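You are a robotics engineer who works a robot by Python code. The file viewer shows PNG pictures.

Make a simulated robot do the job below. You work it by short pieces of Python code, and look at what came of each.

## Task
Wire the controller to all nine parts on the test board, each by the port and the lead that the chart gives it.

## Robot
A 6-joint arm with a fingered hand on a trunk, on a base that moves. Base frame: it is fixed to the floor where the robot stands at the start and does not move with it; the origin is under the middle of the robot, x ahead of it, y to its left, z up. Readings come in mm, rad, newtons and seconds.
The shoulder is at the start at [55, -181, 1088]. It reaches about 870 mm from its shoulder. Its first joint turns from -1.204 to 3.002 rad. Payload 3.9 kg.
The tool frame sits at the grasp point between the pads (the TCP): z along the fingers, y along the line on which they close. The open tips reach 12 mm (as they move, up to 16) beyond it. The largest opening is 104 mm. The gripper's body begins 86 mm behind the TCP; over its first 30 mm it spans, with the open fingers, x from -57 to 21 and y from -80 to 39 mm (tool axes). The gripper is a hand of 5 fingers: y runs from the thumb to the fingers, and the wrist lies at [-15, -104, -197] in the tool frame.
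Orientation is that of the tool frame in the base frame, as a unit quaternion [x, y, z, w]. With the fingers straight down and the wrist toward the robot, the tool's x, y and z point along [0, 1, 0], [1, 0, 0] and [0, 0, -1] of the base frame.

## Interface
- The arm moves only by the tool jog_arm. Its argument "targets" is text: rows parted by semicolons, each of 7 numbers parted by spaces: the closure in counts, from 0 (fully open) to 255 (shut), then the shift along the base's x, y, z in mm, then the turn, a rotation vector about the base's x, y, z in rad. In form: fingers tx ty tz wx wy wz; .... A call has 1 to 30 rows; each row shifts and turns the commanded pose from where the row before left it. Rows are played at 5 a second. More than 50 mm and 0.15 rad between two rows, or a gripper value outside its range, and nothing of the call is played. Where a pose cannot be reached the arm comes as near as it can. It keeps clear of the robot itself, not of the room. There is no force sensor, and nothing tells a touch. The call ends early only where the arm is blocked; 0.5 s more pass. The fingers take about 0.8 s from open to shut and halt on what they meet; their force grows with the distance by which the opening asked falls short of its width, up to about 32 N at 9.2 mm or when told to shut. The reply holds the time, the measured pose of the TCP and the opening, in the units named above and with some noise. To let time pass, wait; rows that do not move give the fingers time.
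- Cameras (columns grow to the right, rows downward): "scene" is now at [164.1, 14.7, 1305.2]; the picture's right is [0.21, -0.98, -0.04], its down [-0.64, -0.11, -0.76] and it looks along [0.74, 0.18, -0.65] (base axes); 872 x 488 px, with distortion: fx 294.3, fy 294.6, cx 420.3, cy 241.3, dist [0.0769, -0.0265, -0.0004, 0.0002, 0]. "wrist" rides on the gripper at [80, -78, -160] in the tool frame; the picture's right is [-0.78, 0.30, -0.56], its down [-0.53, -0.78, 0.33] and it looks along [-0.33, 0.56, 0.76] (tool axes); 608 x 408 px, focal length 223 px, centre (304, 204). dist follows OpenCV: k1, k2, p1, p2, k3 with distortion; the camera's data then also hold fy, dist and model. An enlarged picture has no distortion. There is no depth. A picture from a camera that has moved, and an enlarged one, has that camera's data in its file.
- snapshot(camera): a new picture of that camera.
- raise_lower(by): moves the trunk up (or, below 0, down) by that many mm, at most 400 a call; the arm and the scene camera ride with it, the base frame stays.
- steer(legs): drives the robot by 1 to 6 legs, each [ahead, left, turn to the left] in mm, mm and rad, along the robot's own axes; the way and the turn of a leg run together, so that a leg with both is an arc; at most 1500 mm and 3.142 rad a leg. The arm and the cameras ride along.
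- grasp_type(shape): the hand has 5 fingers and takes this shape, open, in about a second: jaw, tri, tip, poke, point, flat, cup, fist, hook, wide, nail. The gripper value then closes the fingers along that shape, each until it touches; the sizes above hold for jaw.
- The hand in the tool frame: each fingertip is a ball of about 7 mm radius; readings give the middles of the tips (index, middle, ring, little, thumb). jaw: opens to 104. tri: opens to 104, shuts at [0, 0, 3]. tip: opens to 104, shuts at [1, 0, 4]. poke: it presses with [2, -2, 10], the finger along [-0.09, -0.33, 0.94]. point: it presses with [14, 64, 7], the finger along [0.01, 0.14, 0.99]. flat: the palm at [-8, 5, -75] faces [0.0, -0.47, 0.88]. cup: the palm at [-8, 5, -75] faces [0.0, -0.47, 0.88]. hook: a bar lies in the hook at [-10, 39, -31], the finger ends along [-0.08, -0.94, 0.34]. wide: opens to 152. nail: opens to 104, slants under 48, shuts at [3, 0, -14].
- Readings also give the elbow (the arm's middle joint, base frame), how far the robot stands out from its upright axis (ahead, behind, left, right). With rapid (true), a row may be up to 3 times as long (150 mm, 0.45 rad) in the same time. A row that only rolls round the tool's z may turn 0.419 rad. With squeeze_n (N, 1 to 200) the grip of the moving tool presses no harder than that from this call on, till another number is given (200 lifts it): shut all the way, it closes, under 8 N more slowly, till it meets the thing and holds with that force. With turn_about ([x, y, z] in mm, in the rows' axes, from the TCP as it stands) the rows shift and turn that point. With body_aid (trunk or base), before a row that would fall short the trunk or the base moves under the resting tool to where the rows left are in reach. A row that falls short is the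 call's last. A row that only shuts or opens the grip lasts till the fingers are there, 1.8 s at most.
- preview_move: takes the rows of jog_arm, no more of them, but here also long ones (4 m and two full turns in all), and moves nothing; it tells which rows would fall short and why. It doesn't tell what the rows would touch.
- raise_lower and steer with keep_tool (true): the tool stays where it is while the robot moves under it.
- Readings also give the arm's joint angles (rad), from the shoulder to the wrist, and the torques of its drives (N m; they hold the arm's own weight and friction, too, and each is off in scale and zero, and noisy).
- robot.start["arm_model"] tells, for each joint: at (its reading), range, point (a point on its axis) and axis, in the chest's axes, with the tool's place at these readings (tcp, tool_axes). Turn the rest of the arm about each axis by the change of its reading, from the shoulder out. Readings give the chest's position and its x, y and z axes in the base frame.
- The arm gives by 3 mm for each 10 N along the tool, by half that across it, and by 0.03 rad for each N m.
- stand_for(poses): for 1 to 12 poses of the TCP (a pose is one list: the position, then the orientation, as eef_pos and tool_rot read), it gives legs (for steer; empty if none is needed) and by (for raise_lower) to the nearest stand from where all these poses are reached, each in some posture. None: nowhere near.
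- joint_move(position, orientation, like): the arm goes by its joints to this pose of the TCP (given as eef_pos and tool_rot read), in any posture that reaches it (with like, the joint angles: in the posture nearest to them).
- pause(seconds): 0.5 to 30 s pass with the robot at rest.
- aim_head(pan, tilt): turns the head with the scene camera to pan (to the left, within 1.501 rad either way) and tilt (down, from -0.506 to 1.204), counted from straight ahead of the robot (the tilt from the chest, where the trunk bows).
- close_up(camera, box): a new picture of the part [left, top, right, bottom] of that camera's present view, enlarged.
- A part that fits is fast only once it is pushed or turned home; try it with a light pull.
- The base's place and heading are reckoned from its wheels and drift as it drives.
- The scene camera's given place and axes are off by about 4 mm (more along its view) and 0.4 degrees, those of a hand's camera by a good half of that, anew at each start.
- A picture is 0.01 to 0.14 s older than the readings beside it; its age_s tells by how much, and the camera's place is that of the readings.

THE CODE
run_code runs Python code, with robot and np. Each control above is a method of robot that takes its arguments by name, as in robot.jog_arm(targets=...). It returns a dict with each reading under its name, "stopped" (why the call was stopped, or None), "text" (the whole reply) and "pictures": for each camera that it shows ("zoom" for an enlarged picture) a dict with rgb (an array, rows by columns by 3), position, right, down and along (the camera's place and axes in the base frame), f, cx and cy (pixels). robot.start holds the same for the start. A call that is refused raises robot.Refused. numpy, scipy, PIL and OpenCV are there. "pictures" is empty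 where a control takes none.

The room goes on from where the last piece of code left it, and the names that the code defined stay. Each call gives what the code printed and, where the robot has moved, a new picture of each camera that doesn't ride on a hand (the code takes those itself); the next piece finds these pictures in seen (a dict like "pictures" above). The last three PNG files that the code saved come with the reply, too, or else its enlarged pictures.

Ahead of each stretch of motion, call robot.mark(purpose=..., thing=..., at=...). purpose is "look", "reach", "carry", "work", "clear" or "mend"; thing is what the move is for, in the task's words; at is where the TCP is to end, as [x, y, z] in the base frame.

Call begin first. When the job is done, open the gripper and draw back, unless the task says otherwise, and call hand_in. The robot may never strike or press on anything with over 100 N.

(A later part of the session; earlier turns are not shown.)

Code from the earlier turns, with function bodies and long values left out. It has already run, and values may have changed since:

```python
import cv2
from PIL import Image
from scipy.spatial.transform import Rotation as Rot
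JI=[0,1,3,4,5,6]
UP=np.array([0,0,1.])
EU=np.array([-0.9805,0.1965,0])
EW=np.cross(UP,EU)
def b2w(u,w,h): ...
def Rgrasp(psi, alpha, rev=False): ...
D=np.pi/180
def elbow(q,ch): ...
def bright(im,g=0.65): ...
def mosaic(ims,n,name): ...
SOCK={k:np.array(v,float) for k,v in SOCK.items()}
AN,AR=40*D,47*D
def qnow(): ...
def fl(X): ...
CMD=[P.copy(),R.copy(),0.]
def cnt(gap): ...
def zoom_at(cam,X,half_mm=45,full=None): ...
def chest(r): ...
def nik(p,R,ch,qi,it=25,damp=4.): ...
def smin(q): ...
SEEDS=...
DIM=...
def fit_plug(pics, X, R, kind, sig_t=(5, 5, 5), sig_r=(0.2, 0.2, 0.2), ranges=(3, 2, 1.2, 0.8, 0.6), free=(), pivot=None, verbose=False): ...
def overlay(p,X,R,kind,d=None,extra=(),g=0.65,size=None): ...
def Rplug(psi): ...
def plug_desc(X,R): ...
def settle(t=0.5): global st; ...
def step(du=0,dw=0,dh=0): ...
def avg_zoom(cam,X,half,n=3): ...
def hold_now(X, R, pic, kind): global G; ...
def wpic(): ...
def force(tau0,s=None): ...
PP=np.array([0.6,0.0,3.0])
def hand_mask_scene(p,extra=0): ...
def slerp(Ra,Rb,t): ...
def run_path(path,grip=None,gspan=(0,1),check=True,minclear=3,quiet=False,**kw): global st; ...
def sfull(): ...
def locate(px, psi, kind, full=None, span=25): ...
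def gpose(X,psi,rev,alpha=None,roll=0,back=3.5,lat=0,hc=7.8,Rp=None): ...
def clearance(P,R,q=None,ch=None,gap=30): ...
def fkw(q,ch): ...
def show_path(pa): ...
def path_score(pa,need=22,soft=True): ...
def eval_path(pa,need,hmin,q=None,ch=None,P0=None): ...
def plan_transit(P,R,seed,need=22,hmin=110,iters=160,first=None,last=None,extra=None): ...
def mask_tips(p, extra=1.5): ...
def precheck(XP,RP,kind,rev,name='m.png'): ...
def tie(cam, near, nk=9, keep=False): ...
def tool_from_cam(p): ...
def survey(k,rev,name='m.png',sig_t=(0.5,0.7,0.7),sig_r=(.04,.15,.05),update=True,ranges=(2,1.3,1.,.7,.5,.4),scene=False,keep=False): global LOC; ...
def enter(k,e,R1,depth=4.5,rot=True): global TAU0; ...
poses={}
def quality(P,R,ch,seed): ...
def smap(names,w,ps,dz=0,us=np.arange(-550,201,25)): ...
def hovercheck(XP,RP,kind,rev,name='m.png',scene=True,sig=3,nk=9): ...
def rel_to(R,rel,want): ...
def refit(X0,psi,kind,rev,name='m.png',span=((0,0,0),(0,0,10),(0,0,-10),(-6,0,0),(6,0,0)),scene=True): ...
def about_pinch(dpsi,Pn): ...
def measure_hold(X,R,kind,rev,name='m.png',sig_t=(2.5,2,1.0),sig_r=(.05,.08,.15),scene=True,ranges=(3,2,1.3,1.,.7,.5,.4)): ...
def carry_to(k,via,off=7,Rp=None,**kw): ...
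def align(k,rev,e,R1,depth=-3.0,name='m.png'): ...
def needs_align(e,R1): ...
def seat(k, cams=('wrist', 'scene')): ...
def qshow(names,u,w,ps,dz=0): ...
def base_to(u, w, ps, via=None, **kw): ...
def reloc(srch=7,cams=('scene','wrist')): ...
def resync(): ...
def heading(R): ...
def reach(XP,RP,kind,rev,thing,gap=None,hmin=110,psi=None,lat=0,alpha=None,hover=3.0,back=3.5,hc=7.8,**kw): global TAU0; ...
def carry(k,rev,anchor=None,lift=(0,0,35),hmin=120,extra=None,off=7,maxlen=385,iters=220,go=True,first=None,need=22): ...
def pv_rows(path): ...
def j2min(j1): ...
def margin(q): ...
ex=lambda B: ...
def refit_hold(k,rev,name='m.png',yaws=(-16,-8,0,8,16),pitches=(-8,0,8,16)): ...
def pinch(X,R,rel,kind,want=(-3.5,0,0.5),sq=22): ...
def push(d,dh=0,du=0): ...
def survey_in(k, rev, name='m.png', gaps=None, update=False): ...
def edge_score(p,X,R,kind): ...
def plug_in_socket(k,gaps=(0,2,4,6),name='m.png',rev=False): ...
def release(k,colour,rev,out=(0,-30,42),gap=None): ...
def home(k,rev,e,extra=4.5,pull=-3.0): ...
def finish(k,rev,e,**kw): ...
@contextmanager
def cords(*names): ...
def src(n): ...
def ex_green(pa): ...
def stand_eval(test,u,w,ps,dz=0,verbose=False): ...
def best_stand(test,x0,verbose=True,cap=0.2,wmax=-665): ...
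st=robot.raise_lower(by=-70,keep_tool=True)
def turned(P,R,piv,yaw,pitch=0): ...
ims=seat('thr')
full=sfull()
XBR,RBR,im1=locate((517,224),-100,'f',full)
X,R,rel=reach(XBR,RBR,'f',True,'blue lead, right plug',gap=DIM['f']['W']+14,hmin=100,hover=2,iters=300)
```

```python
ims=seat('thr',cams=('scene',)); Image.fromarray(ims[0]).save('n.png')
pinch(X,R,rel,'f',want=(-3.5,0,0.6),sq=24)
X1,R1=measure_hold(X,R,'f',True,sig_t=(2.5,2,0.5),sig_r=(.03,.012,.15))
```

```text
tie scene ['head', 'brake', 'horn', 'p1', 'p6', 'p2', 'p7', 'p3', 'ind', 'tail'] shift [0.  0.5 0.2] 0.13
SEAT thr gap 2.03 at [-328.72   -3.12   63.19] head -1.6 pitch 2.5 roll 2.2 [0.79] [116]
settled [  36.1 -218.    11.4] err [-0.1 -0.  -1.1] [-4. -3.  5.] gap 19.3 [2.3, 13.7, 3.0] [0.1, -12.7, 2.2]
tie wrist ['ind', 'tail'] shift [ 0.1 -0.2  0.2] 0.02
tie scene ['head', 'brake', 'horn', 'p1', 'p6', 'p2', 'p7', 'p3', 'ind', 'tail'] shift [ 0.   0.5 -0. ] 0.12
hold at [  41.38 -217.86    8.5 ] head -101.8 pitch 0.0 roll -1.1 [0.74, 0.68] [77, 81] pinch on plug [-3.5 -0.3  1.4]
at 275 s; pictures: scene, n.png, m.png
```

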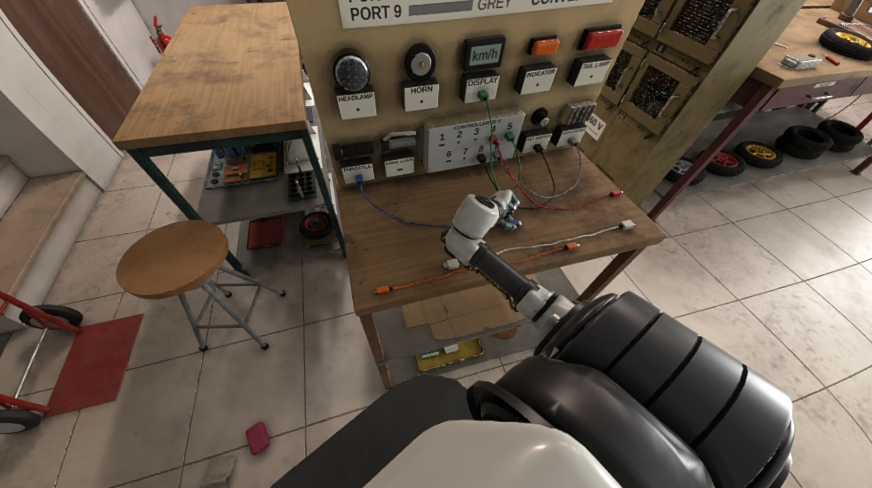

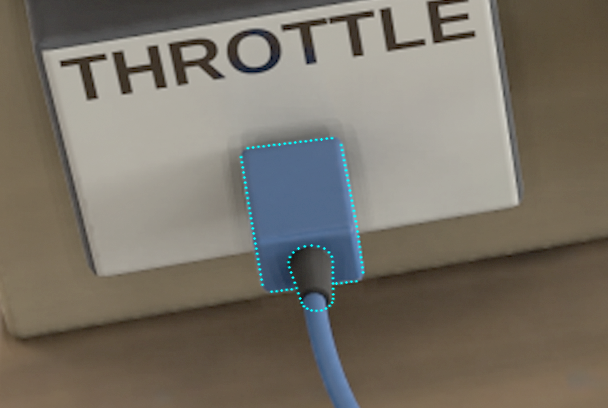

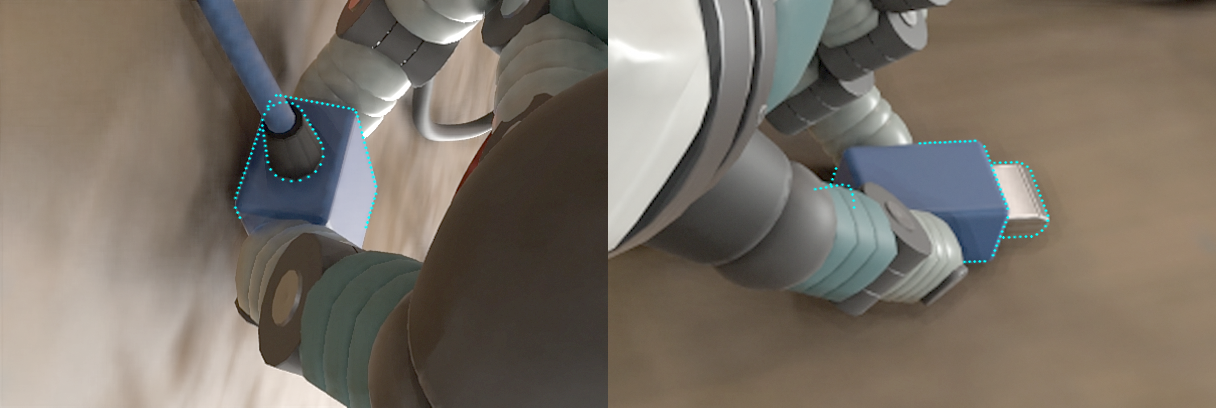

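```python
def ex_left(B):
    m=(B[:,1]>-150); return float(0.1*np.maximum(B[m,0]+55,0).sum())
pa=carry('p6',True,anchor=(-328,-30,63),hmin=55,lift=(-12,0,35),extra=ex_left,iters=300)
e,R1=survey('p6',True,scene=True)
```

```text
transit rows 17 penalty 0.01 [ -84.6 -134.8   61.4    0.4  -61.8  -43.6   49.7    0.8]
[[  31.   -8.  -53.  -75.  -73.  -66.  -66.  -70.  -72.  -72.]
 [-218. -193. -156. -121.  -88.  -59.  -52.  -62.  -41.  -34.]
 [  29.   52.   57.   58.   55.   53.   60.   74.   77.   77.]]
sim True 19 margin 0.4 dq 0.3 smin 48 clear 25 ('itip', 'ctrl') q [ 0.23  1.02  1.46  1.58 -0.86 -1.73]
t 279.7 q [ 0.22  1.03  1.46  1.59 -0.86 -1.73]
settled [-71.4 -35.1  76.4] err [ 0.2 -0.7 -0.6] [ 3. -0.  3.] gap 19.0 [2.3, 13.7, 3.0] [1.7, -12.4, 1.9]
tie wrist ['head', 'brake', 'p2', 'p7', 'p3'] shift [-0.3  0.2  0.6] 0.46
tie scene ['head', 'brake', 'horn', 'p1', 'ind', 'tail'] shift [-0.1  0.5  0.1] 0.11
slip [-0.5  0.1 -1.9] [-0.8 -1.9 -2.8] [0.75, 0.07] [75, 15] | at [-72.67 -27.9   71.46] head -2.7 pitch 1.9 roll -0.8
NOSE [ 0.32 -5.84 -0.97]
at 280 s; pictures: scene, m.png
```

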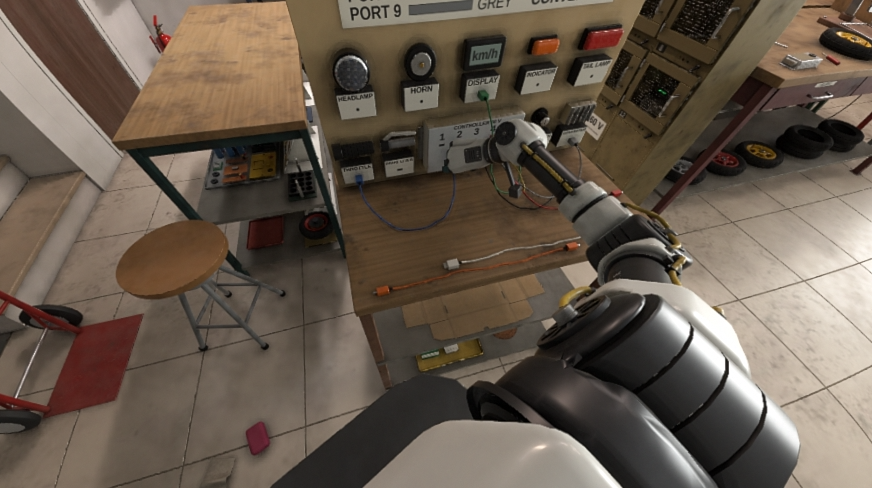

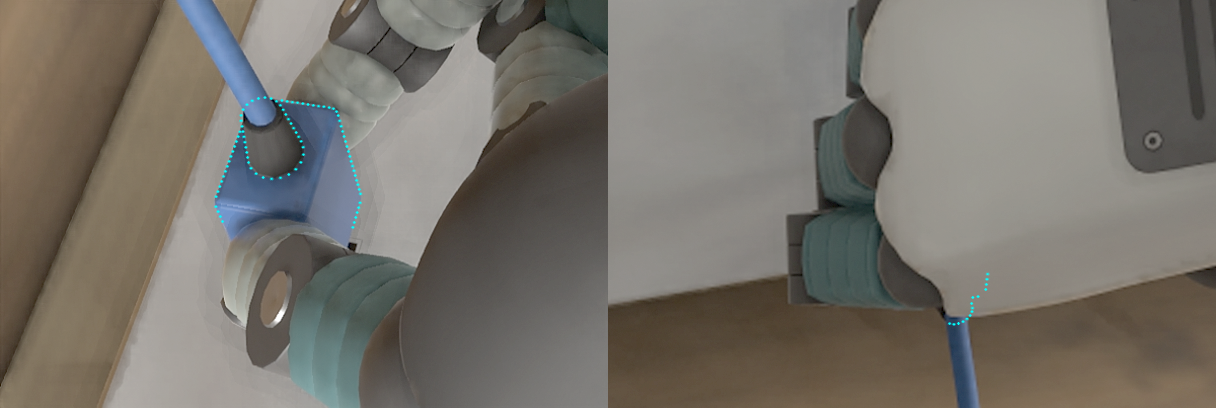

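```python
e,R1=survey('p6',True,scene=False,sig_t=(0.5,0.7,0.9))
print(needs_align(e,R1))
```

```text
tie wrist ['head', 'brake', 'p2', 'p7', 'p3'] shift [-0.3  0.2  0.6] 0.46
slip [ 0.  -0.1  0. ] [ 0.  -0.  -0.2] [0.76] [75] | at [-72.61 -27.89  71.5 ] head -3.0 pitch 1.9 roll -0.8
NOSE [ 0.48 -5.83 -0.92]
True
at 280 s; pictures: m.png
```

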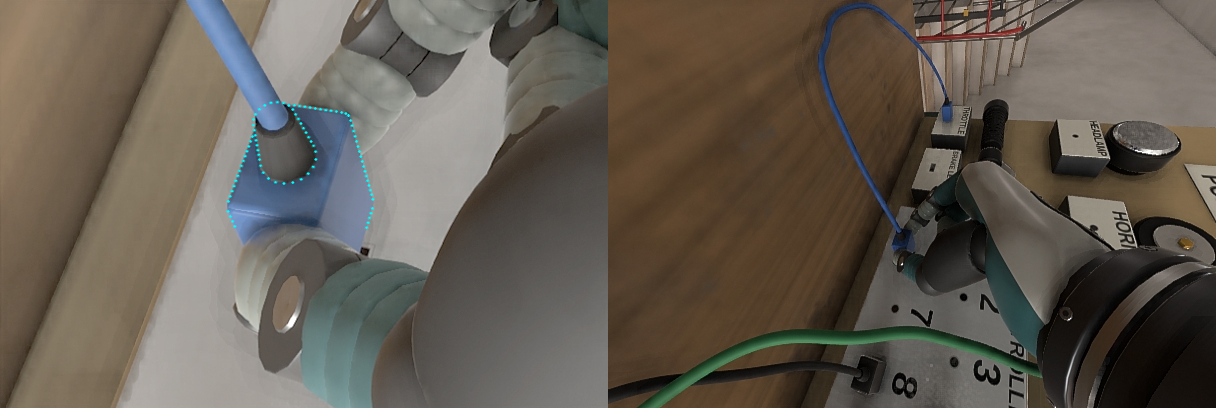

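```python
ims=seat('thr',cams=('wrist','scene'))
X0=b2w(*SOCK['thr']); z=avg_zoom('wrist',X0-EW*8,20,3)
mosaic([ims[0],bright(z['rgb'],0.6)],2,'m.png')
```

```text
tie wrist ['head', 'brake', 'p2', 'p7', 'p3'] shift [-0.3  0.   0.5] 0.46
tie scene ['head', 'brake', 'horn', 'p1', 'ind', 'tail'] shift [-0.1  0.5  0.2] 0.1
SEAT thr gap 0.69 at [-328.65   -1.77   62.23] head -1.4 pitch 3.2 roll 2.0 [0.78, 0.72] [127, 117]
at 280 s; pictures: m.png
```

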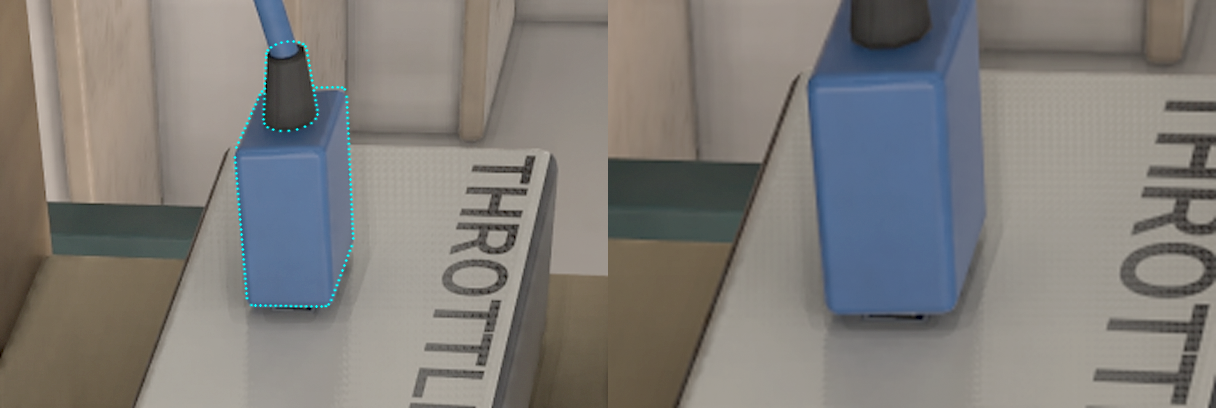

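```python
robot.mark(purpose='work',thing='blue plug into port P6',at=fl(step(0,15,0)))
e,R1=align('p6',True,e,R1,depth=-3.0)
```

```text
settled [-69.7 -31.4  78.8] err [ 1. -0.  0.] [6. 3. 0.] gap 19.1 [2.3, 13.7, 3.0] [1.7, -12.4, 1.9]
tie wrist ['head', 'brake', 'horn', 'p3'] shift [ 0.3  1.1 -0.1] 0.44
slip [ 0. -0.  0.] [-0.1 -0.1 -0. ] [0.74] [74] | at [-71.43 -24.94  73.29] head -0.1 pitch 0.0 roll -0.3
NOSE [ 0.56 -2.84  0.14]
at 282 s; pictures: scene, m.png
```

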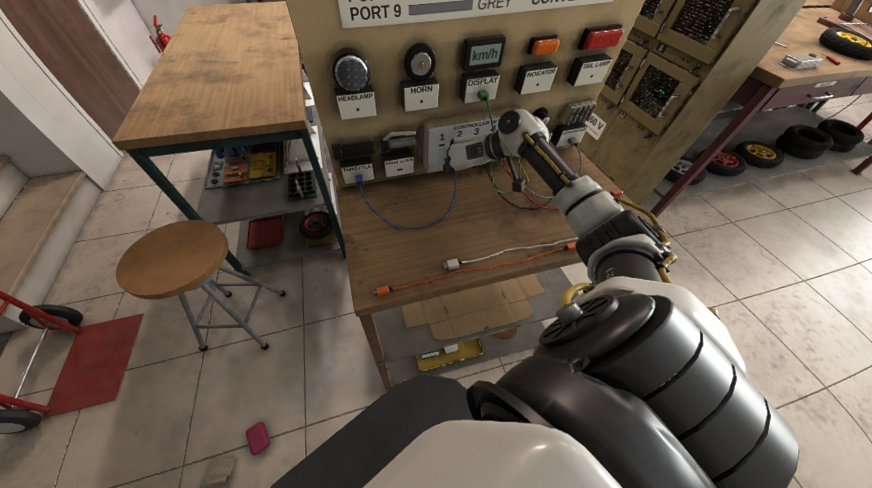

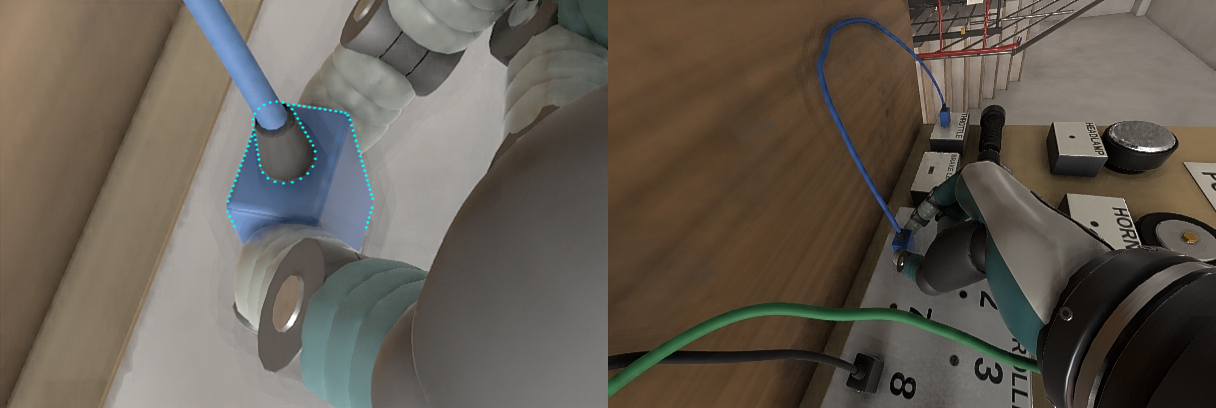

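```python
enter('p6',e,R1,rot=False)
e,R1=survey_in('p6',True)
```

```text
settled [-71.5 -26.6  78.4] err [-0.3 -2.6 -0.3] [4. 1. 4.] gap 18.8 [2.3, 13.7, 3.0] [1.4, -13.6, 1.8]
force [0.2 3.3 0.2]
tie wrist ['head', 'brake', 'horn', 'p3'] shift [-1.   1.1  0.7] 0.42
tried [(6.5, 0.95), (7.4, 0.96), (8.3, 0.96), (11.0, 0.43)] slip [-0.8 -0.5 -0. ] at [-72.2  -20.45  73.69] head -0.4 pitch -0.3 roll 0.8 NOSE [-0.1   1.65  0.43] of 9.1
at 283 s; pictures: scene, m.png
```

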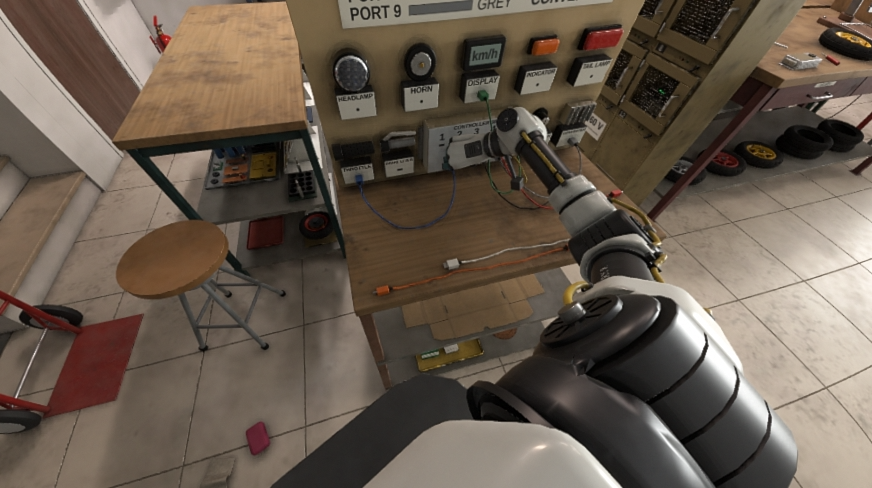

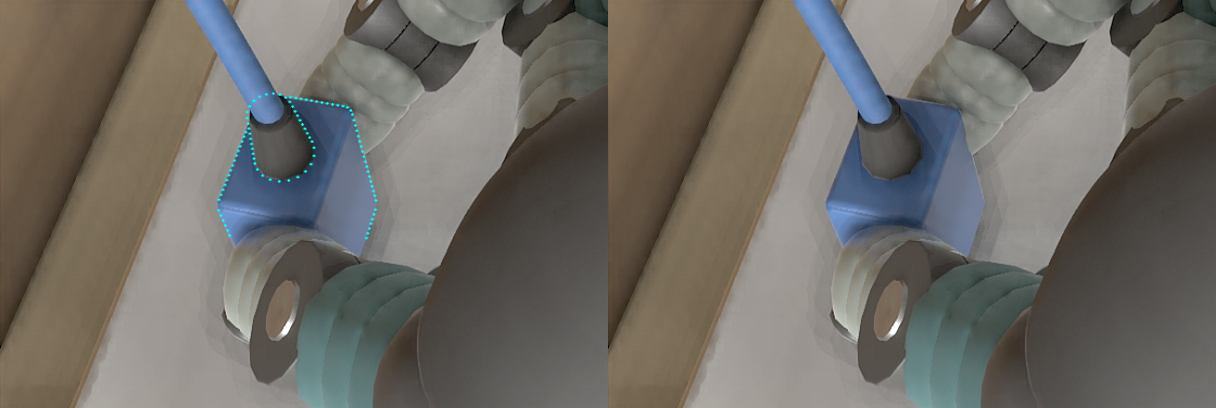

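```python
e[1]=2.2
ok=home('p6',True,e,extra=5.5); print(ok)
```

```text
settled [-70.  -18.   78.5] err [ 0.8 -6.4  1. ] [10.  1.  6.] gap 19.3 [2.3, 13.7, 3.0] [1.4, -13.6, 1.8]
force [-0.  11.5 -0.7]
tie wrist ['head', 'brake', 'horn', 'p3'] shift [-0.2  0.7  0.5] 0.61
tried [(-0.1, 0.95), (0.9, 0.95), (1.7, 0.94)] slip [-2.5 -0.8  0.3] at [-71.16 -13.87  73.7 ] head 0.3 pitch 0.2 roll 0.9 NOSE [0.66 8.23 0.61] of 9.1
settled [-72.  -18.   77.6] err [-0.9  2.4 -0.8] [5. 2. 1.] gap 18.6 [1.3, 13.2, 2.5] [0.5, -13.8, 1.8]
force [-2.1 -2.  -0.1]
tie wrist ['head', 'brake', 'horn', 'p3'] shift [0.5 0.1 0.1] 0.48
tried [(-0.8, 0.95), (0.2, 0.95), (1.1, 0.93), (4.9, 0.41)] slip [ 0.1 -1.   0.4] at [-71.55 -13.21  73.44] head 0.3 pitch 0.4 roll 0.7 NOSE [0.27 8.89 0.42] of 9.1
HOLDS
True
at 287 s; pictures: scene, m.png
```

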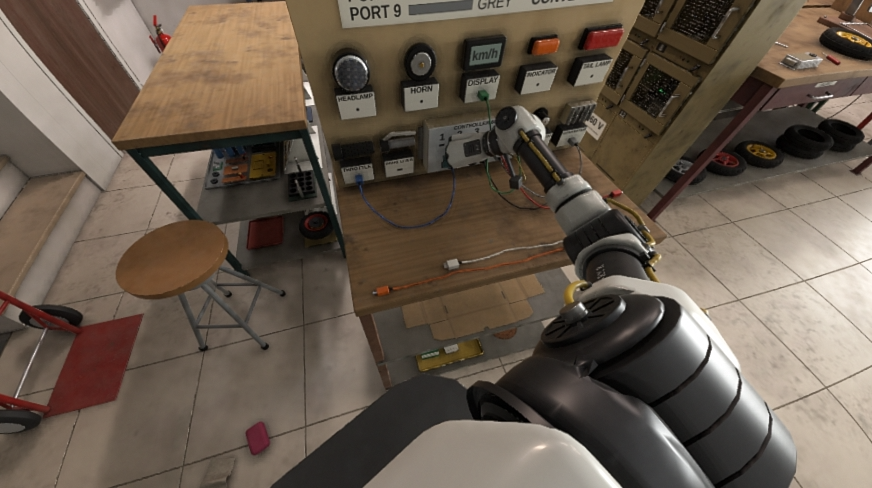

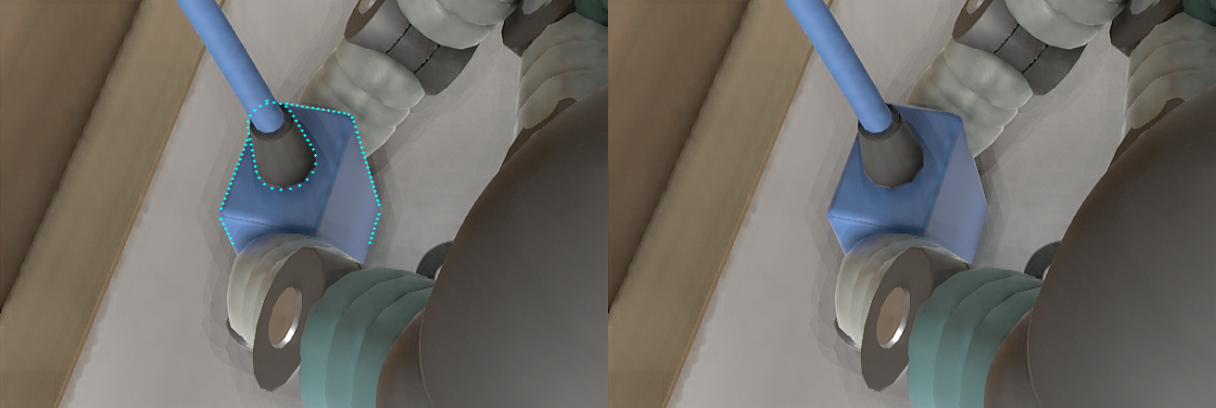

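```python
release('p6','blue',True,out=(-12,-32,45))
ims=seat('p6'); mosaic(ims,2,'m.png')
Xt=b2w(*SOCK['thr'])-EW*14.4
def sock_grasp(X,rev,back=3.5,up=0.5,psi=0):
    Rg=Rgrasp(psi,AR if rev else AN,rev); c=X-back*Rplug(psi)[:,0]+UP*up; return c-Rg@PP,Rg
Pg,Rg=sock_grasp(Xt,True)
for d in((0,0,0),(0,8,0),(0,-25,30)):
    q,e_=nik(Pg+EW*d[1]+UP*d[2],Rg,chest(st),qnow(),80); print(d,q.round(2),round(e_,1),round(margin(q),2),round(smin(q)),elbow(q,chest(st)).round(),clearance(Pg+EW*d[1]+UP*d[2],Rg,q,chest(st))[:3])
```

```text
settled [-93.3 -40.5 117.7] err [-0.1 -0.1 -0.7] [6. 2. 4.] gap 31.8 [0.3, 22.3, 4.3] [0.6, -23.0, 1.7]
tie wrist ['head', 'brake', 'p2', 'p7'] shift [0.4 0.6 0.3] 0.24
tie scene ['head', 'brake', 'horn', 'ind', 'tail'] shift [0.1 0.5 0.1] 0.19
SEAT p6 gap -0.54 at [-71.77 -12.46  73.05] head 0.0 pitch 0.2 roll 0.5 [0.83, 0.64] [109, 92]
(0, 0, 0) [ 0.56  0.27  1.48  0.68 -1.11 -1.51] 0.0 0.57 91 [-182. -442.  129.] [(-1.3112027178247745, 'ring', 'lowL2'), (-0.5215172529180183, 'lit', 'lowL2'), (5.999999999999943, 'ttip', 'pl_thr')]
(0, 8, 0) [ 0.59  0.27  1.44  0.68 -1.1  -1.53] 0.0 0.59 90 [-185. -436.  134.] [(-9.0, 'ring', 'lowL2'), (-8.521517252917999, 'lit', 'lowL2'), (2.575494016969264, 'itip', 'lowL')]
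(0, -25, 30) [ 0.51  0.28  1.65  0.65 -1.2  -1.42] 0.0 0.56 92 [-174. -453.  121.] [(20.788767982701497, 'itip', 'pl_thr'), (20.78876798270153, 'ttip', 'pl_thr'), (23.688797282175223, 'ring', 'lowL2')]
at 290 s; pictures: scene, m.png
```

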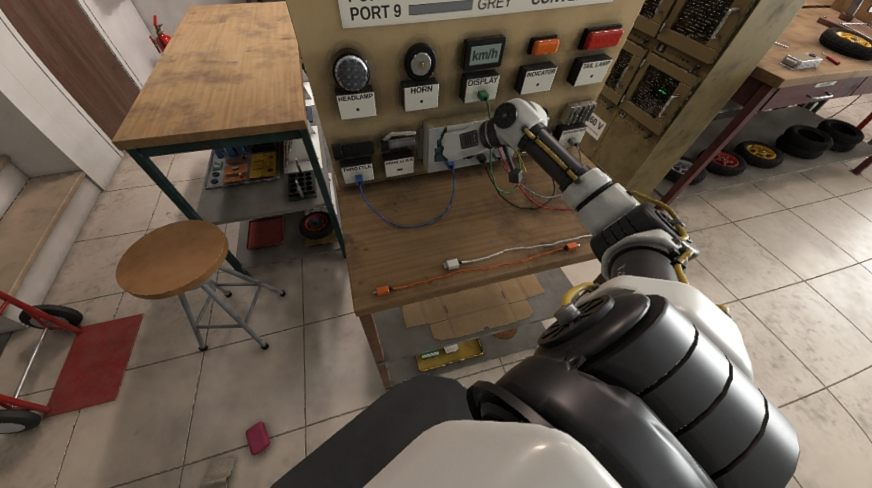

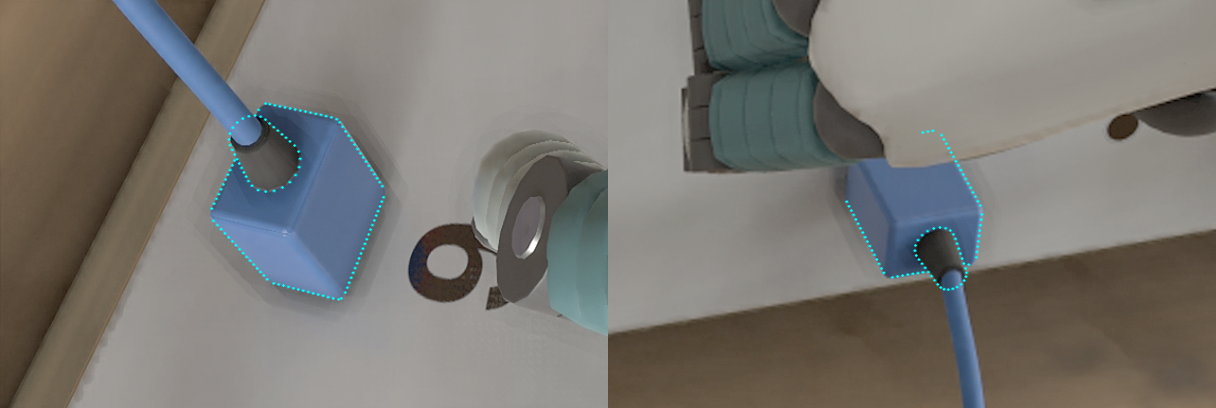

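```python
print(AR,AN)
def sock_grasp(X,rev,back=3.5,up=0.5,psi=0,alpha=None):
    Rg=Rgrasp(psi,alpha or (AR if rev else AN),rev); c=X-back*Rplug(psi)[:,0]+UP*up; return c-Rg@PP,Rg
for al in (55,60,65):
    Pg,Rg=sock_grasp(Xt,True,back=5.5,alpha=al*(D if AR<2 else 1))
    for d in((0,3,0),):
        q,e_=nik(Pg+EW*d[1]+UP*d[2],Rg,chest(st),qnow(),80); print(al,q.round(2),round(e_,1),round(margin(q),2),round(smin(q)),elbow(q,chest(st)).round(),[(round(a,1),b,c) for a,b,c in clearance(Pg+EW*d[1]+UP*d[2],Rg,q,chest(st))[:8]])
```

```text
0.8203047484373349 0.6981317007977318
55 [ 0.48  0.26  1.53  0.66 -0.97 -1.59] 0.0 0.52 83 [-177. -461.  115.] [(3.3, 'ring', 'lowL2'), (6.0, 'ttip', 'pl_thr'), (6.0, 'itip', 'pl_thr'), (7.3, 'lit', 'lowL2'), (9.6, 'itip', 'lowL'), (9.6, 'ttip', 'lowL'), (13.6, 'mid', 'pl_thr'), (14.2, 'mid', 'lowL2')]
60 [ 0.44  0.26  1.56  0.67 -0.88 -1.65] 0.0 0.5 78 [-174. -473.  107.] [(6.0, 'ttip', 'pl_thr'), (6.0, 'itip', 'pl_thr'), (6.8, 'ring', 'lowL2'), (9.7, 'itip', 'lowL'), (9.7, 'ttip', 'lowL'), (12.7, 'lit', 'lowL2'), (12.7, 'mid', 'pl_thr'), (15.4, 'pip', 'pl_thr')]
65 [ 0.4   0.25  1.57  0.68 -0.79 -1.72] 0.0 0.47 72 [-172. -484.  101.] [(6.0, 'ttip', 'pl_thr'), (6.0, 'itip', 'pl_thr'), (9.7, 'itip', 'lowL'), (9.7, 'ttip', 'lowL'), (10.2, 'ring', 'lowL2'), (11.8, 'mid', 'pl_thr'), (15.2, 'pip', 'pl_thr'), (17.9, 'lit', 'lowL2')]
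at 290 s; pictures: none, as the robot has not moved
```

```python
Pg,Rg=sock_grasp(Xt,True,back=5.5,up=0.5,alpha=62*D)
pa=plan_transit(Pg+UP*36-EW*22,Rg,'Ri',hmin=100,last=[(Pg+UP*14-EW*5,Rg)],iters=200,need=18)+[(Pg+UP*5-EW*1,Rg),(Pg+UP*1,Rg)]
robot.mark(purpose='mend',thing='blue plug in the throttle, not quite home',at=fl(Pg))
run_path(pa,grip=cnt(DIM['f']['W']+13),gspan=(0,0.5)); settle(); TAU0=np.array(st['joint torques'])[JI]
tw=tie('wrist',Xt,9); F=tw(mask_tips(avg_zoom('wrist',Xt,32,2))); ts=tie('scene',Xt,12); S0=ts(hand_mask_scene(zoom_at('scene',Xt,45)))
P_,R_=tool_from_cam(F); R=Rplug(0); rel=R.T@(P_+R_@PP-Xt); tips=[(P_+R_@np.array(t),7) for t in (st['fingertips'][0],st['fingertips'][4])]
print(rel.round(1),np.round([R.T@(t[0]-Xt) for t in tips],1))
mosaic([overlay(F,Xt,R,'f',None,tips,g=0.55),wpic()['rgb']],2,'m.png')
```

```text
transit rows 8 penalty 0.0 [-140.   -52.9  111.9    0.5 -258.1  -58.1  110.     0.8]
sim True 10 margin 0.48 dq 0.24 smin 53 clear 6 ('itip', 'pl_thr') q [ 0.41  0.25  1.58  0.66 -0.85 -1.67]
t 292.2 q [ 0.41  0.26  1.58  0.67 -0.85 -1.67]
settled [-327.9  -10.2   66.8] err [0.1 0.1 0.2] [ 4. -0.  3.] gap 32.8 [0.3, 22.3, 4.3] [-0.1, -23.7, 2.7]
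tie wrist [] shift [0. 0. 0.] None
tie scene ['head', 'horn', 'p1', 'p2', 'p7', 'p3', 'ind', 'tail'] shift [-0.   0.4  0.3] 0.17
[-4.5  1.7  0.4] [[ -3.2  24.   -0. ]
 [ -4.4 -22.    1.2]]
at 293 s; pictures: scene, m.png
```

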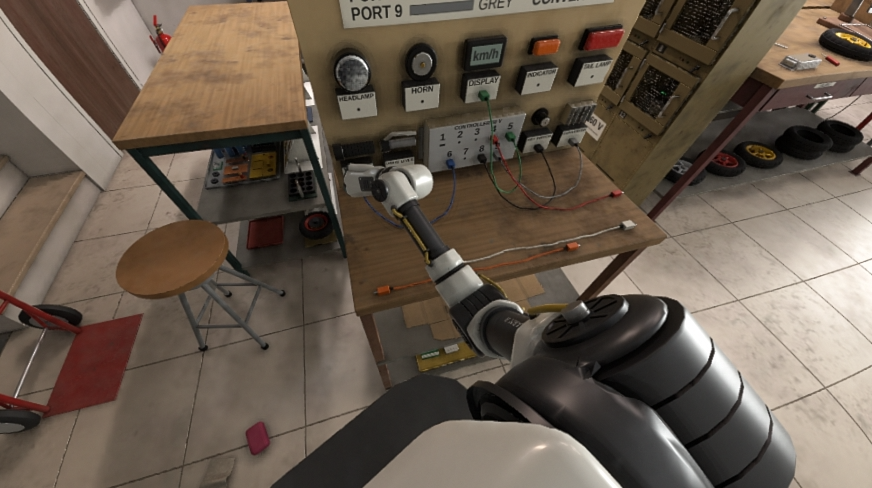

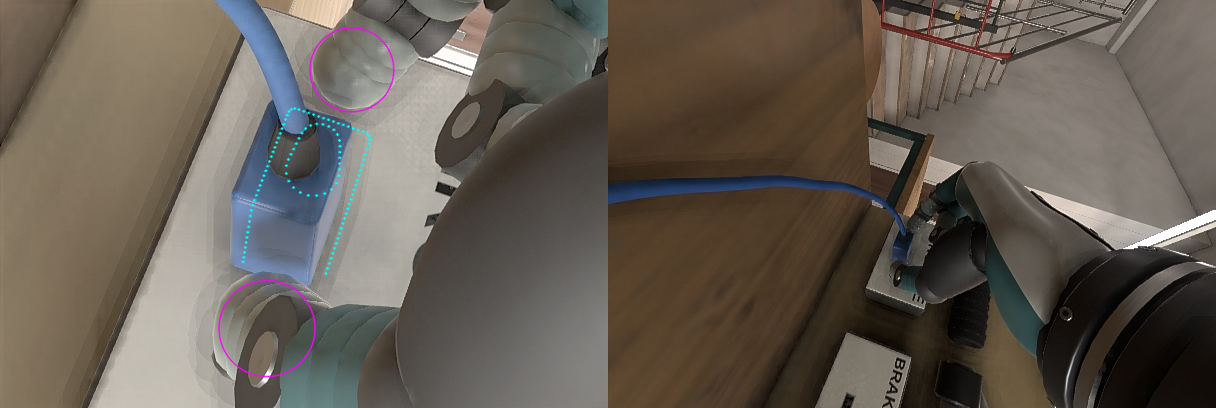

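```python
old=dict(DIM['f']); DIM['f'].update(nl=0.02,cl=0.01,ch=0.0)
try:
    R0=Rot.from_rotvec(EU*3*D).as_matrix()@Rplug(-1.4*D)
    X,R,inf=fit_plug([F],Xt-UP*1.5,R0,'f',sig_t=(0.3,2,2),sig_r=(.03,.03,.02),ranges=(3,2,1.3,1,.7,.5,.4)); im=overlay(F,X,R,'f',None,tips,g=0.55)
finally: DIM['f']=old
rel=R.T@(P_+R_@PP-X); print(plug_desc(X,R),inf['inl'],rel.round(1))
if inf['inl'][0]>0.6:
    pinch(X,R,rel,'f',want=(-5,0,0.6),sq=24); print(force(TAU0))
    Fh=mask_tips(avg_zoom('wrist',Xt,30,2)); hold_now(X,R,Fh,'f')
    Fp=push(9.5,0.3,0.0)
    e1,R1=survey_in('thr',True,gaps=[0,1.5])
```

```text
at [-328.53   -2.46   60.59] head -2.1 pitch 3.9 roll 0.7 [0.76] [-4.3  1.   3.3]
settled [-327.5  -12.3   62.6] err [-0.6 -1.2 -1.3] [8. 2. 3.] gap 17.2 [1.1, 13.5, 2.9] [-0.8, -14.3, 1.7]
[-1.9  2.  -0.8]
settled [-326.3  -10.2   65. ] err [ 0.7 -8.7  0.8] [11. -0.  4.] gap 16.9 [1.1, 13.5, 2.9] [0.7, -14.0, 1.8]
force [-1.2 16.2 -1.1]
tie wrist [] shift [0. 0. 0.] None
tried [(-0.6, 0.85), (0.3, 0.88)] slip [-0.9 -0.9  0.5] at [-327.16   -1.34   62.54] head -0.5 pitch -0.3 roll 0.8 NOSE [ 0.99  8.85 -0.77] of 9.1
at 297 s; pictures: scene, m.png
```

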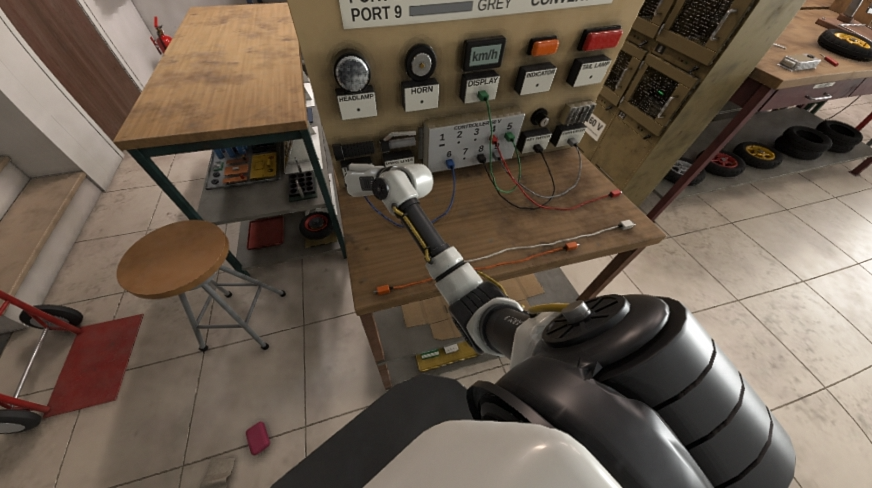

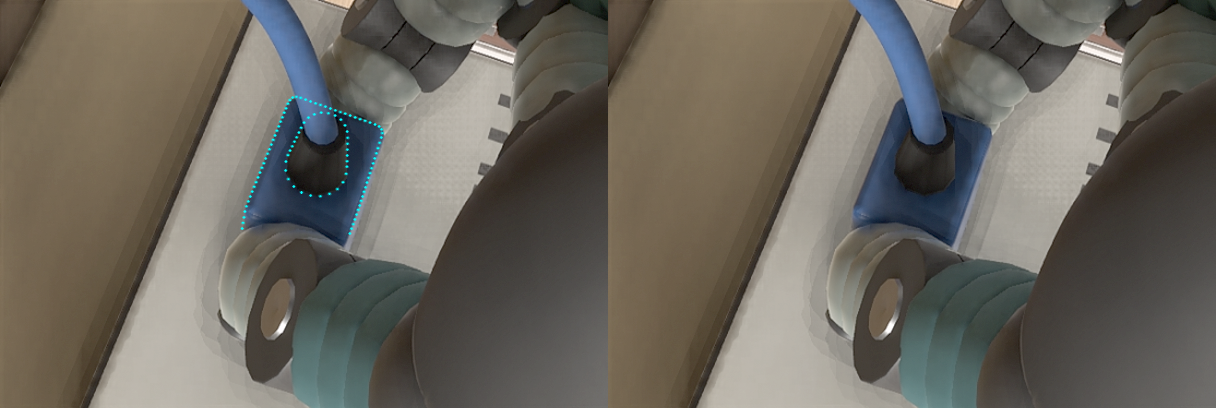

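```python
Fp=push(-11.6,0.3,0.3)
e2,R2=survey_in('thr',True,gaps=[0,1],name=None)
if Fp[1]<-0.5 and e2[1]>7.8:
    release('thr','blue',True,out=(5,-45,45))
    ims=seat('thr'); mosaic(ims,2,'m.png')
```

```text
settled [-326.5  -11.2   65.2] err [0.2 2.  0.7] [4. 1. 6.] gap 17.1 [1.1, 13.5, 2.9] [-0.1, -14.1, 1.9]
force [ 1.4 -4.7  1.7]
tie wrist [] shift [0. 0. 0.] None
tried [(0.0, 0.87), (0.7, 0.87)] slip [ 1.5 -0.2  1. ] at [-327.88   -1.74   63.87] head -0.3 pitch 0.4 roll 0.3 NOSE [0.18 8.45 0.83] of 9.1
settled [-320.6  -58.5  111.1] err [ 1.  -0.3  1.6] [3. 1. 3.] gap 32.2 [0.8, 22.3, 4.2] [0.0, -24.7, 2.7]
tie wrist ['brake'] shift [-0.5  0.1  0.2] 0.02
tie scene ['head', 'horn', 'p1', 'p2', 'p7', 'p3', 'ind', 'tail'] shift [0.1 0.4 0.3] 0.27
SEAT thr gap 0.08 at [-327.95   -1.16   63.31] head 0.3 pitch 0.8 roll -1.2 [0.81] [108]
at 302 s; pictures: scene, m.png
```

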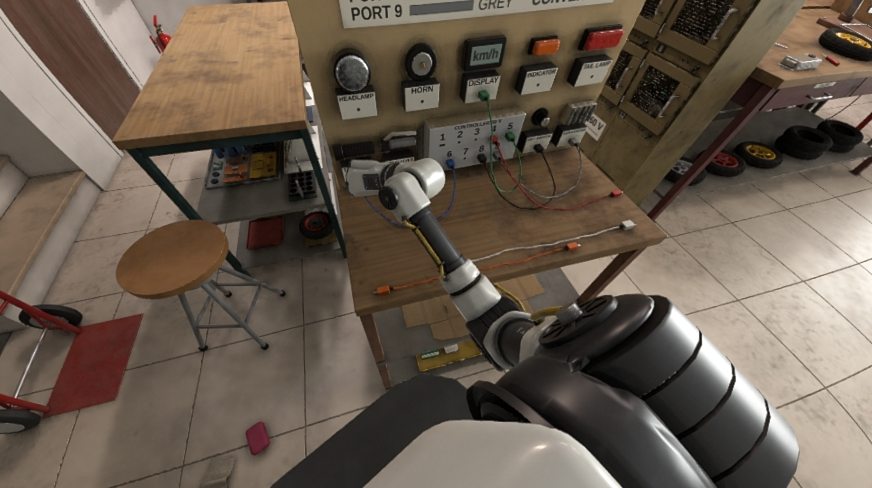

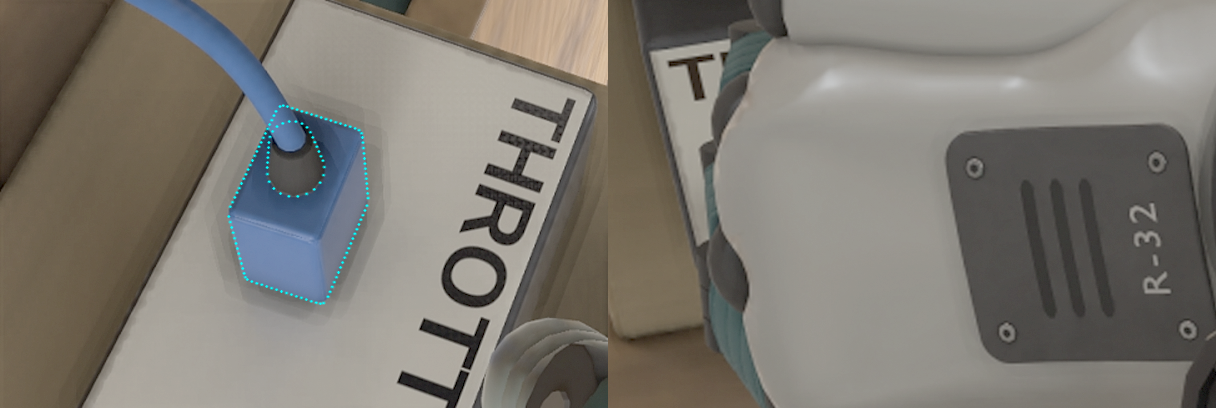

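```python
full=sfull(); XW,RW,im2=locate((452,265),90,'f',full)
def ins_tests(k,rev,als,name=None):
    t={}
    for al in als:
        Pg,Rg=sock_grasp(b2w(*SOCK[k])-EW*13,rev,alpha=al*D); sd='Ri' if rev else 'Ni'
        t['%s/%d'%(k,al)]=((Pg+EW*7,Rg),sd)
        if al==als[0]: t['%s-45'%k]=((Pg-EW*45,Rg),sd)
    return t
def pick_tests(nm,X,psi,rev,up=40,alpha=None):
    Pg,Rg=gpose(X,psi,rev,alpha=alpha); sd='Rp' if rev else 'Np'; return {nm:((Pg,Rg),sd),nm+'up':((Pg+UP*up,Rg),sd)}
tw_={**pick_tests('whiteL',XW,heading(RW),False),**ins_tests('brake',False,(40,26)),**pick_tests('whiteR',b2w(180,-265,8),-100*D,True),**ins_tests('p1',True,(47,))}
stand_eval(tw_,-363,-732.6,21.6,-70,True)
x=best_stand(tw_,[-300,-700,18,-70]); x=best_stand(tw_,[-350,-700,10,-40]); x=best_stand(tw_,[-250,-690,24,-30])
```

```text
located at [-162.35 -305.39    8.1 ] head 118.8 pitch 0.0 roll 0.0 0.22
{'whiteL': -1.0, 'whiteLup': -1.0, 'brake/40': 0.33, 'brake-45': 0.16, 'brake/26': 0.42, 'whiteR': -1.0, 'whiteRup': -1.0, 'p1/47': 0.25, 'p1-45': -0.04}
[-396. -715.   11.    0.]
{'whiteL': 0.3, 'whiteLup': 0.15, 'brake/40': 0.32, 'brake-45': 0.17, 'brake/26': 0.17, 'whiteR': 0.45, 'whiteRup': 0.33, 'p1/47': 0.33, 'p1-45': 0.41}
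[-409. -719.    7.  -50.]
{'whiteL': 0.3, 'whiteLup': 0.17, 'brake/40': 0.28, 'brake-45': 0.16, 'brake/26': 0.17, 'whiteR': 0.42, 'whiteRup': 0.32, 'p1/47': 0.32, 'p1-45': 0.47}
[-247. -716.   24.   -5.]
{'whiteL': 0.22, 'whiteLup': 0.15, 'brake/40': 0.31, 'brake-45': 0.14, 'brake/26': 0.14, 'whiteR': 0.39, 'whiteRup': 0.15, 'p1/47': 0.41, 'p1-45': 0.34}
at 302 s; pictures: 1863_zoom.png
```

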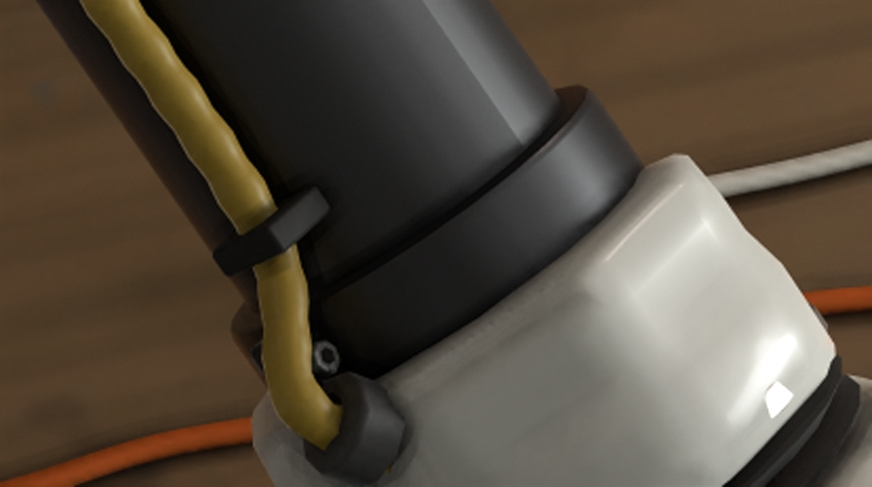

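```python
XW=b2w(-156.61,-298.11,8.1); RW=Rplug(89.9*D)
tw_={**pick_tests('whiteL',XW,heading(RW),False),**ins_tests('brake',False,(40,26)),**pick_tests('whiteR',b2w(180,-265,8),-100*D,True),**ins_tests('p1',True,(47,))}
x=best_stand(tw_,[-380,-715,10,-50]); x=best_stand(tw_,[-300,-700,14,-70]); x=best_stand(tw_,[-250,-700,20,-30]);x=best_stand(tw_,[-200,-700,24,0])
Image.fromarray(full['rgb']).save('m.png')
```

```text
[-381. -713.    8.  -13.]
{'whiteL': 0.18, 'whiteLup': 0.13, 'brake/40': 0.27, 'brake-45': 0.11, 'brake/26': 0.11, 'whiteR': 0.52, 'whiteRup': 0.42, 'p1/47': 0.38, 'p1-45': 0.48}
[-305. -722.   16.  -25.]
{'whiteL': 0.32, 'whiteLup': 0.17, 'brake/40': 0.28, 'brake-45': 0.13, 'brake/26': 0.12, 'whiteR': 0.41, 'whiteRup': 0.19, 'p1/47': 0.48, 'p1-45': 0.43}
[-305. -717.   19.    0.]
{'whiteL': 0.26, 'whiteLup': 0.14, 'brake/40': 0.31, 'brake-45': 0.15, 'brake/26': 0.18, 'whiteR': 0.41, 'whiteRup': 0.17, 'p1/47': 0.42, 'p1-45': 0.34}
[-210. -712.   28.    0.]
{'whiteL': 0.34, 'whiteLup': 0.23, 'brake/40': 0.31, 'brake-45': 0.15, 'brake/26': 0.13, 'whiteR': 0.39, 'whiteRup': 0.16, 'p1/47': 0.39, 'p1-45': 0.33}
at 302 s; pictures: m.png
```

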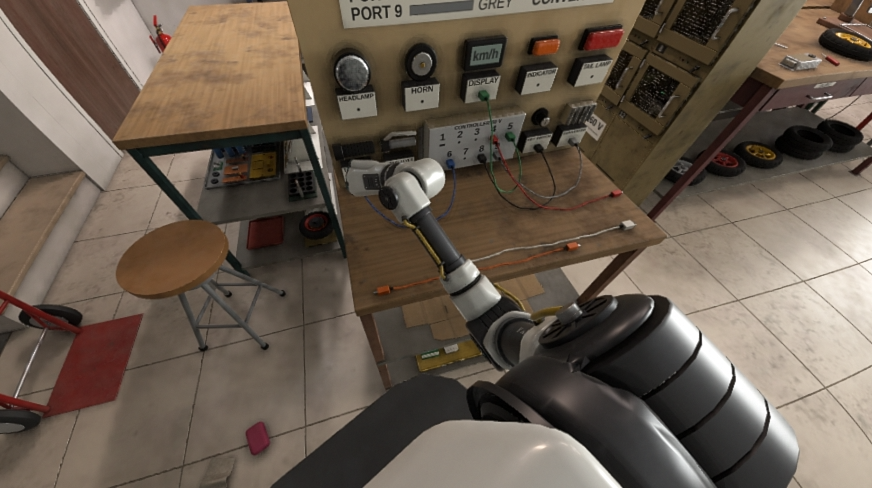

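```python
stand_eval({**tw_,'now':((CMD[0]+UP*70,CMD[1]),'Ri')},-240,-714,25,0,True)
robot.mark(purpose='reach',thing='white lead, left plug',at=fl(XW))
st=robot.raise_lower(by=70); CMD[0]=CMD[0]+UP*70; print(st['stopped'],st['trunk travel left (down, up)'],st['chest position'])
base_to(-240,-714,25*D,keep_tool=True); resync(); reloc(7); print(qnow().round(2))
full=sfull(); Image.fromarray(full['rgb']).save('m.png')
```

```text
{'whiteL': 0.36, 'whiteLup': 0.26, 'brake/40': 0.31, 'brake-45': 0.14, 'brake/26': 0.15, 'whiteR': 0.39, 'whiteRup': 0.15, 'p1/47': 0.4, 'p1-45': 0.32, 'now': 0.14}
None [-441.0, 16.0] [1334.5, 848.2, 1336.9]
steer [[ -31.54 -120.25    0.06]] None False [-237.644 -716.157    0.433]
settled [-320.   -56.9  180.6] err [1.7 1.3 1.1] [ 1.  0. -2.] gap 32.2 [0.8, 22.3, 4.2] [0.0, -24.7, 2.7]
reloc [8] shift [-0.162  0.741  0.001] rms 0.05
reloc [8, 2] shift [0.057 0.047 0.   ] rms 0.4
robot [-238.831 -715.135    0.432]
[ 0.36 -0.05  1.8   0.25 -1.01 -1.54]
at 307 s; pictures: scene, m.png
```

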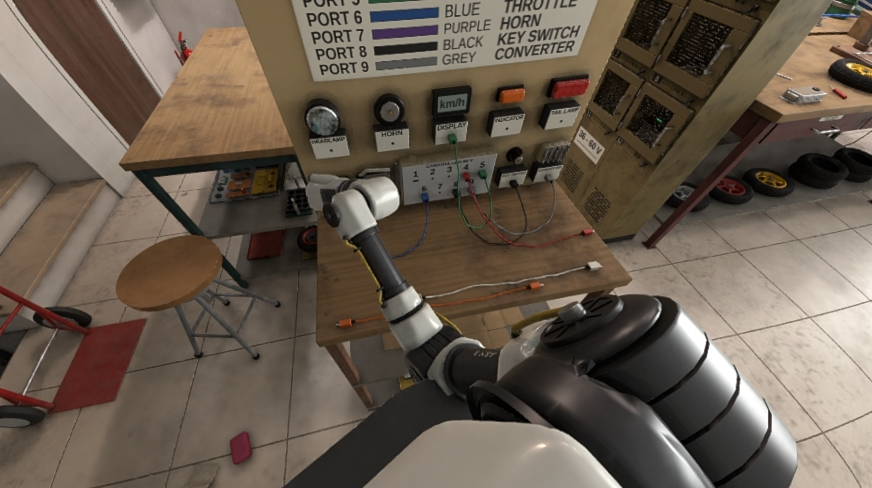

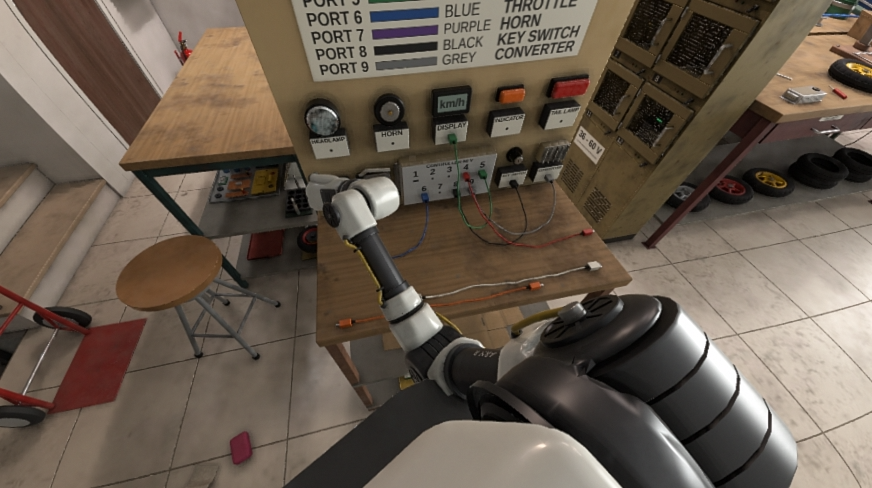

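```python
COL='white'; XW=b2w(-156.61,-298.11,8.1); RW=Rplug(89.9*D)
X,R,rel=reach(XW,RW,'f',False,'white lead, left plug',gap=DIM['f']['W']+9,hmin=110,hover=6,lat=-0.5,back=4.5,iters=350)
```

```text
transit rows 19 penalty 0.0 [-269.3 -125.6  140.4    0.3 -197.5 -212.8  120.     0.7]
sim True 21 margin 0.11 dq 0.18 smin 60 clear 9 ('ring', 'table') q [-0.59  0.53  2.16  0.41 -0.6   0.97]
t 312.1 q [-0.59  0.52  2.16  0.41 -0.59  0.97]
settled [-149.  -299.5   17.9] err [ 0.7 -1.8  0.8] [-8. -6. -0.] gap 28.9 [-0.4, 21.1, 4.2] [-0.4, -22.2, 2.8]
tie wrist ['brake', 'p7'] shift [-0.2  0.  -0.2] 0.06
tie scene ['head', 'brake', 'horn', 'p1', 'p2', 'p7', 'p3', 'ind', 'tail'] shift [ 0.  -0.1 -0. ] 0.16
at [-156.65 -297.72    8.52] head 89.9 pitch -0.1 roll 0.1 [0.87, 0.91] tips [[-4.0, -20.1, 5.4], [-4.9, 23.2, 6.3]] pinch [-4.   1.   6.9] true-cmd [-0.5 -1.1  0.2]
at 313 s; pictures: scene, m.png
```

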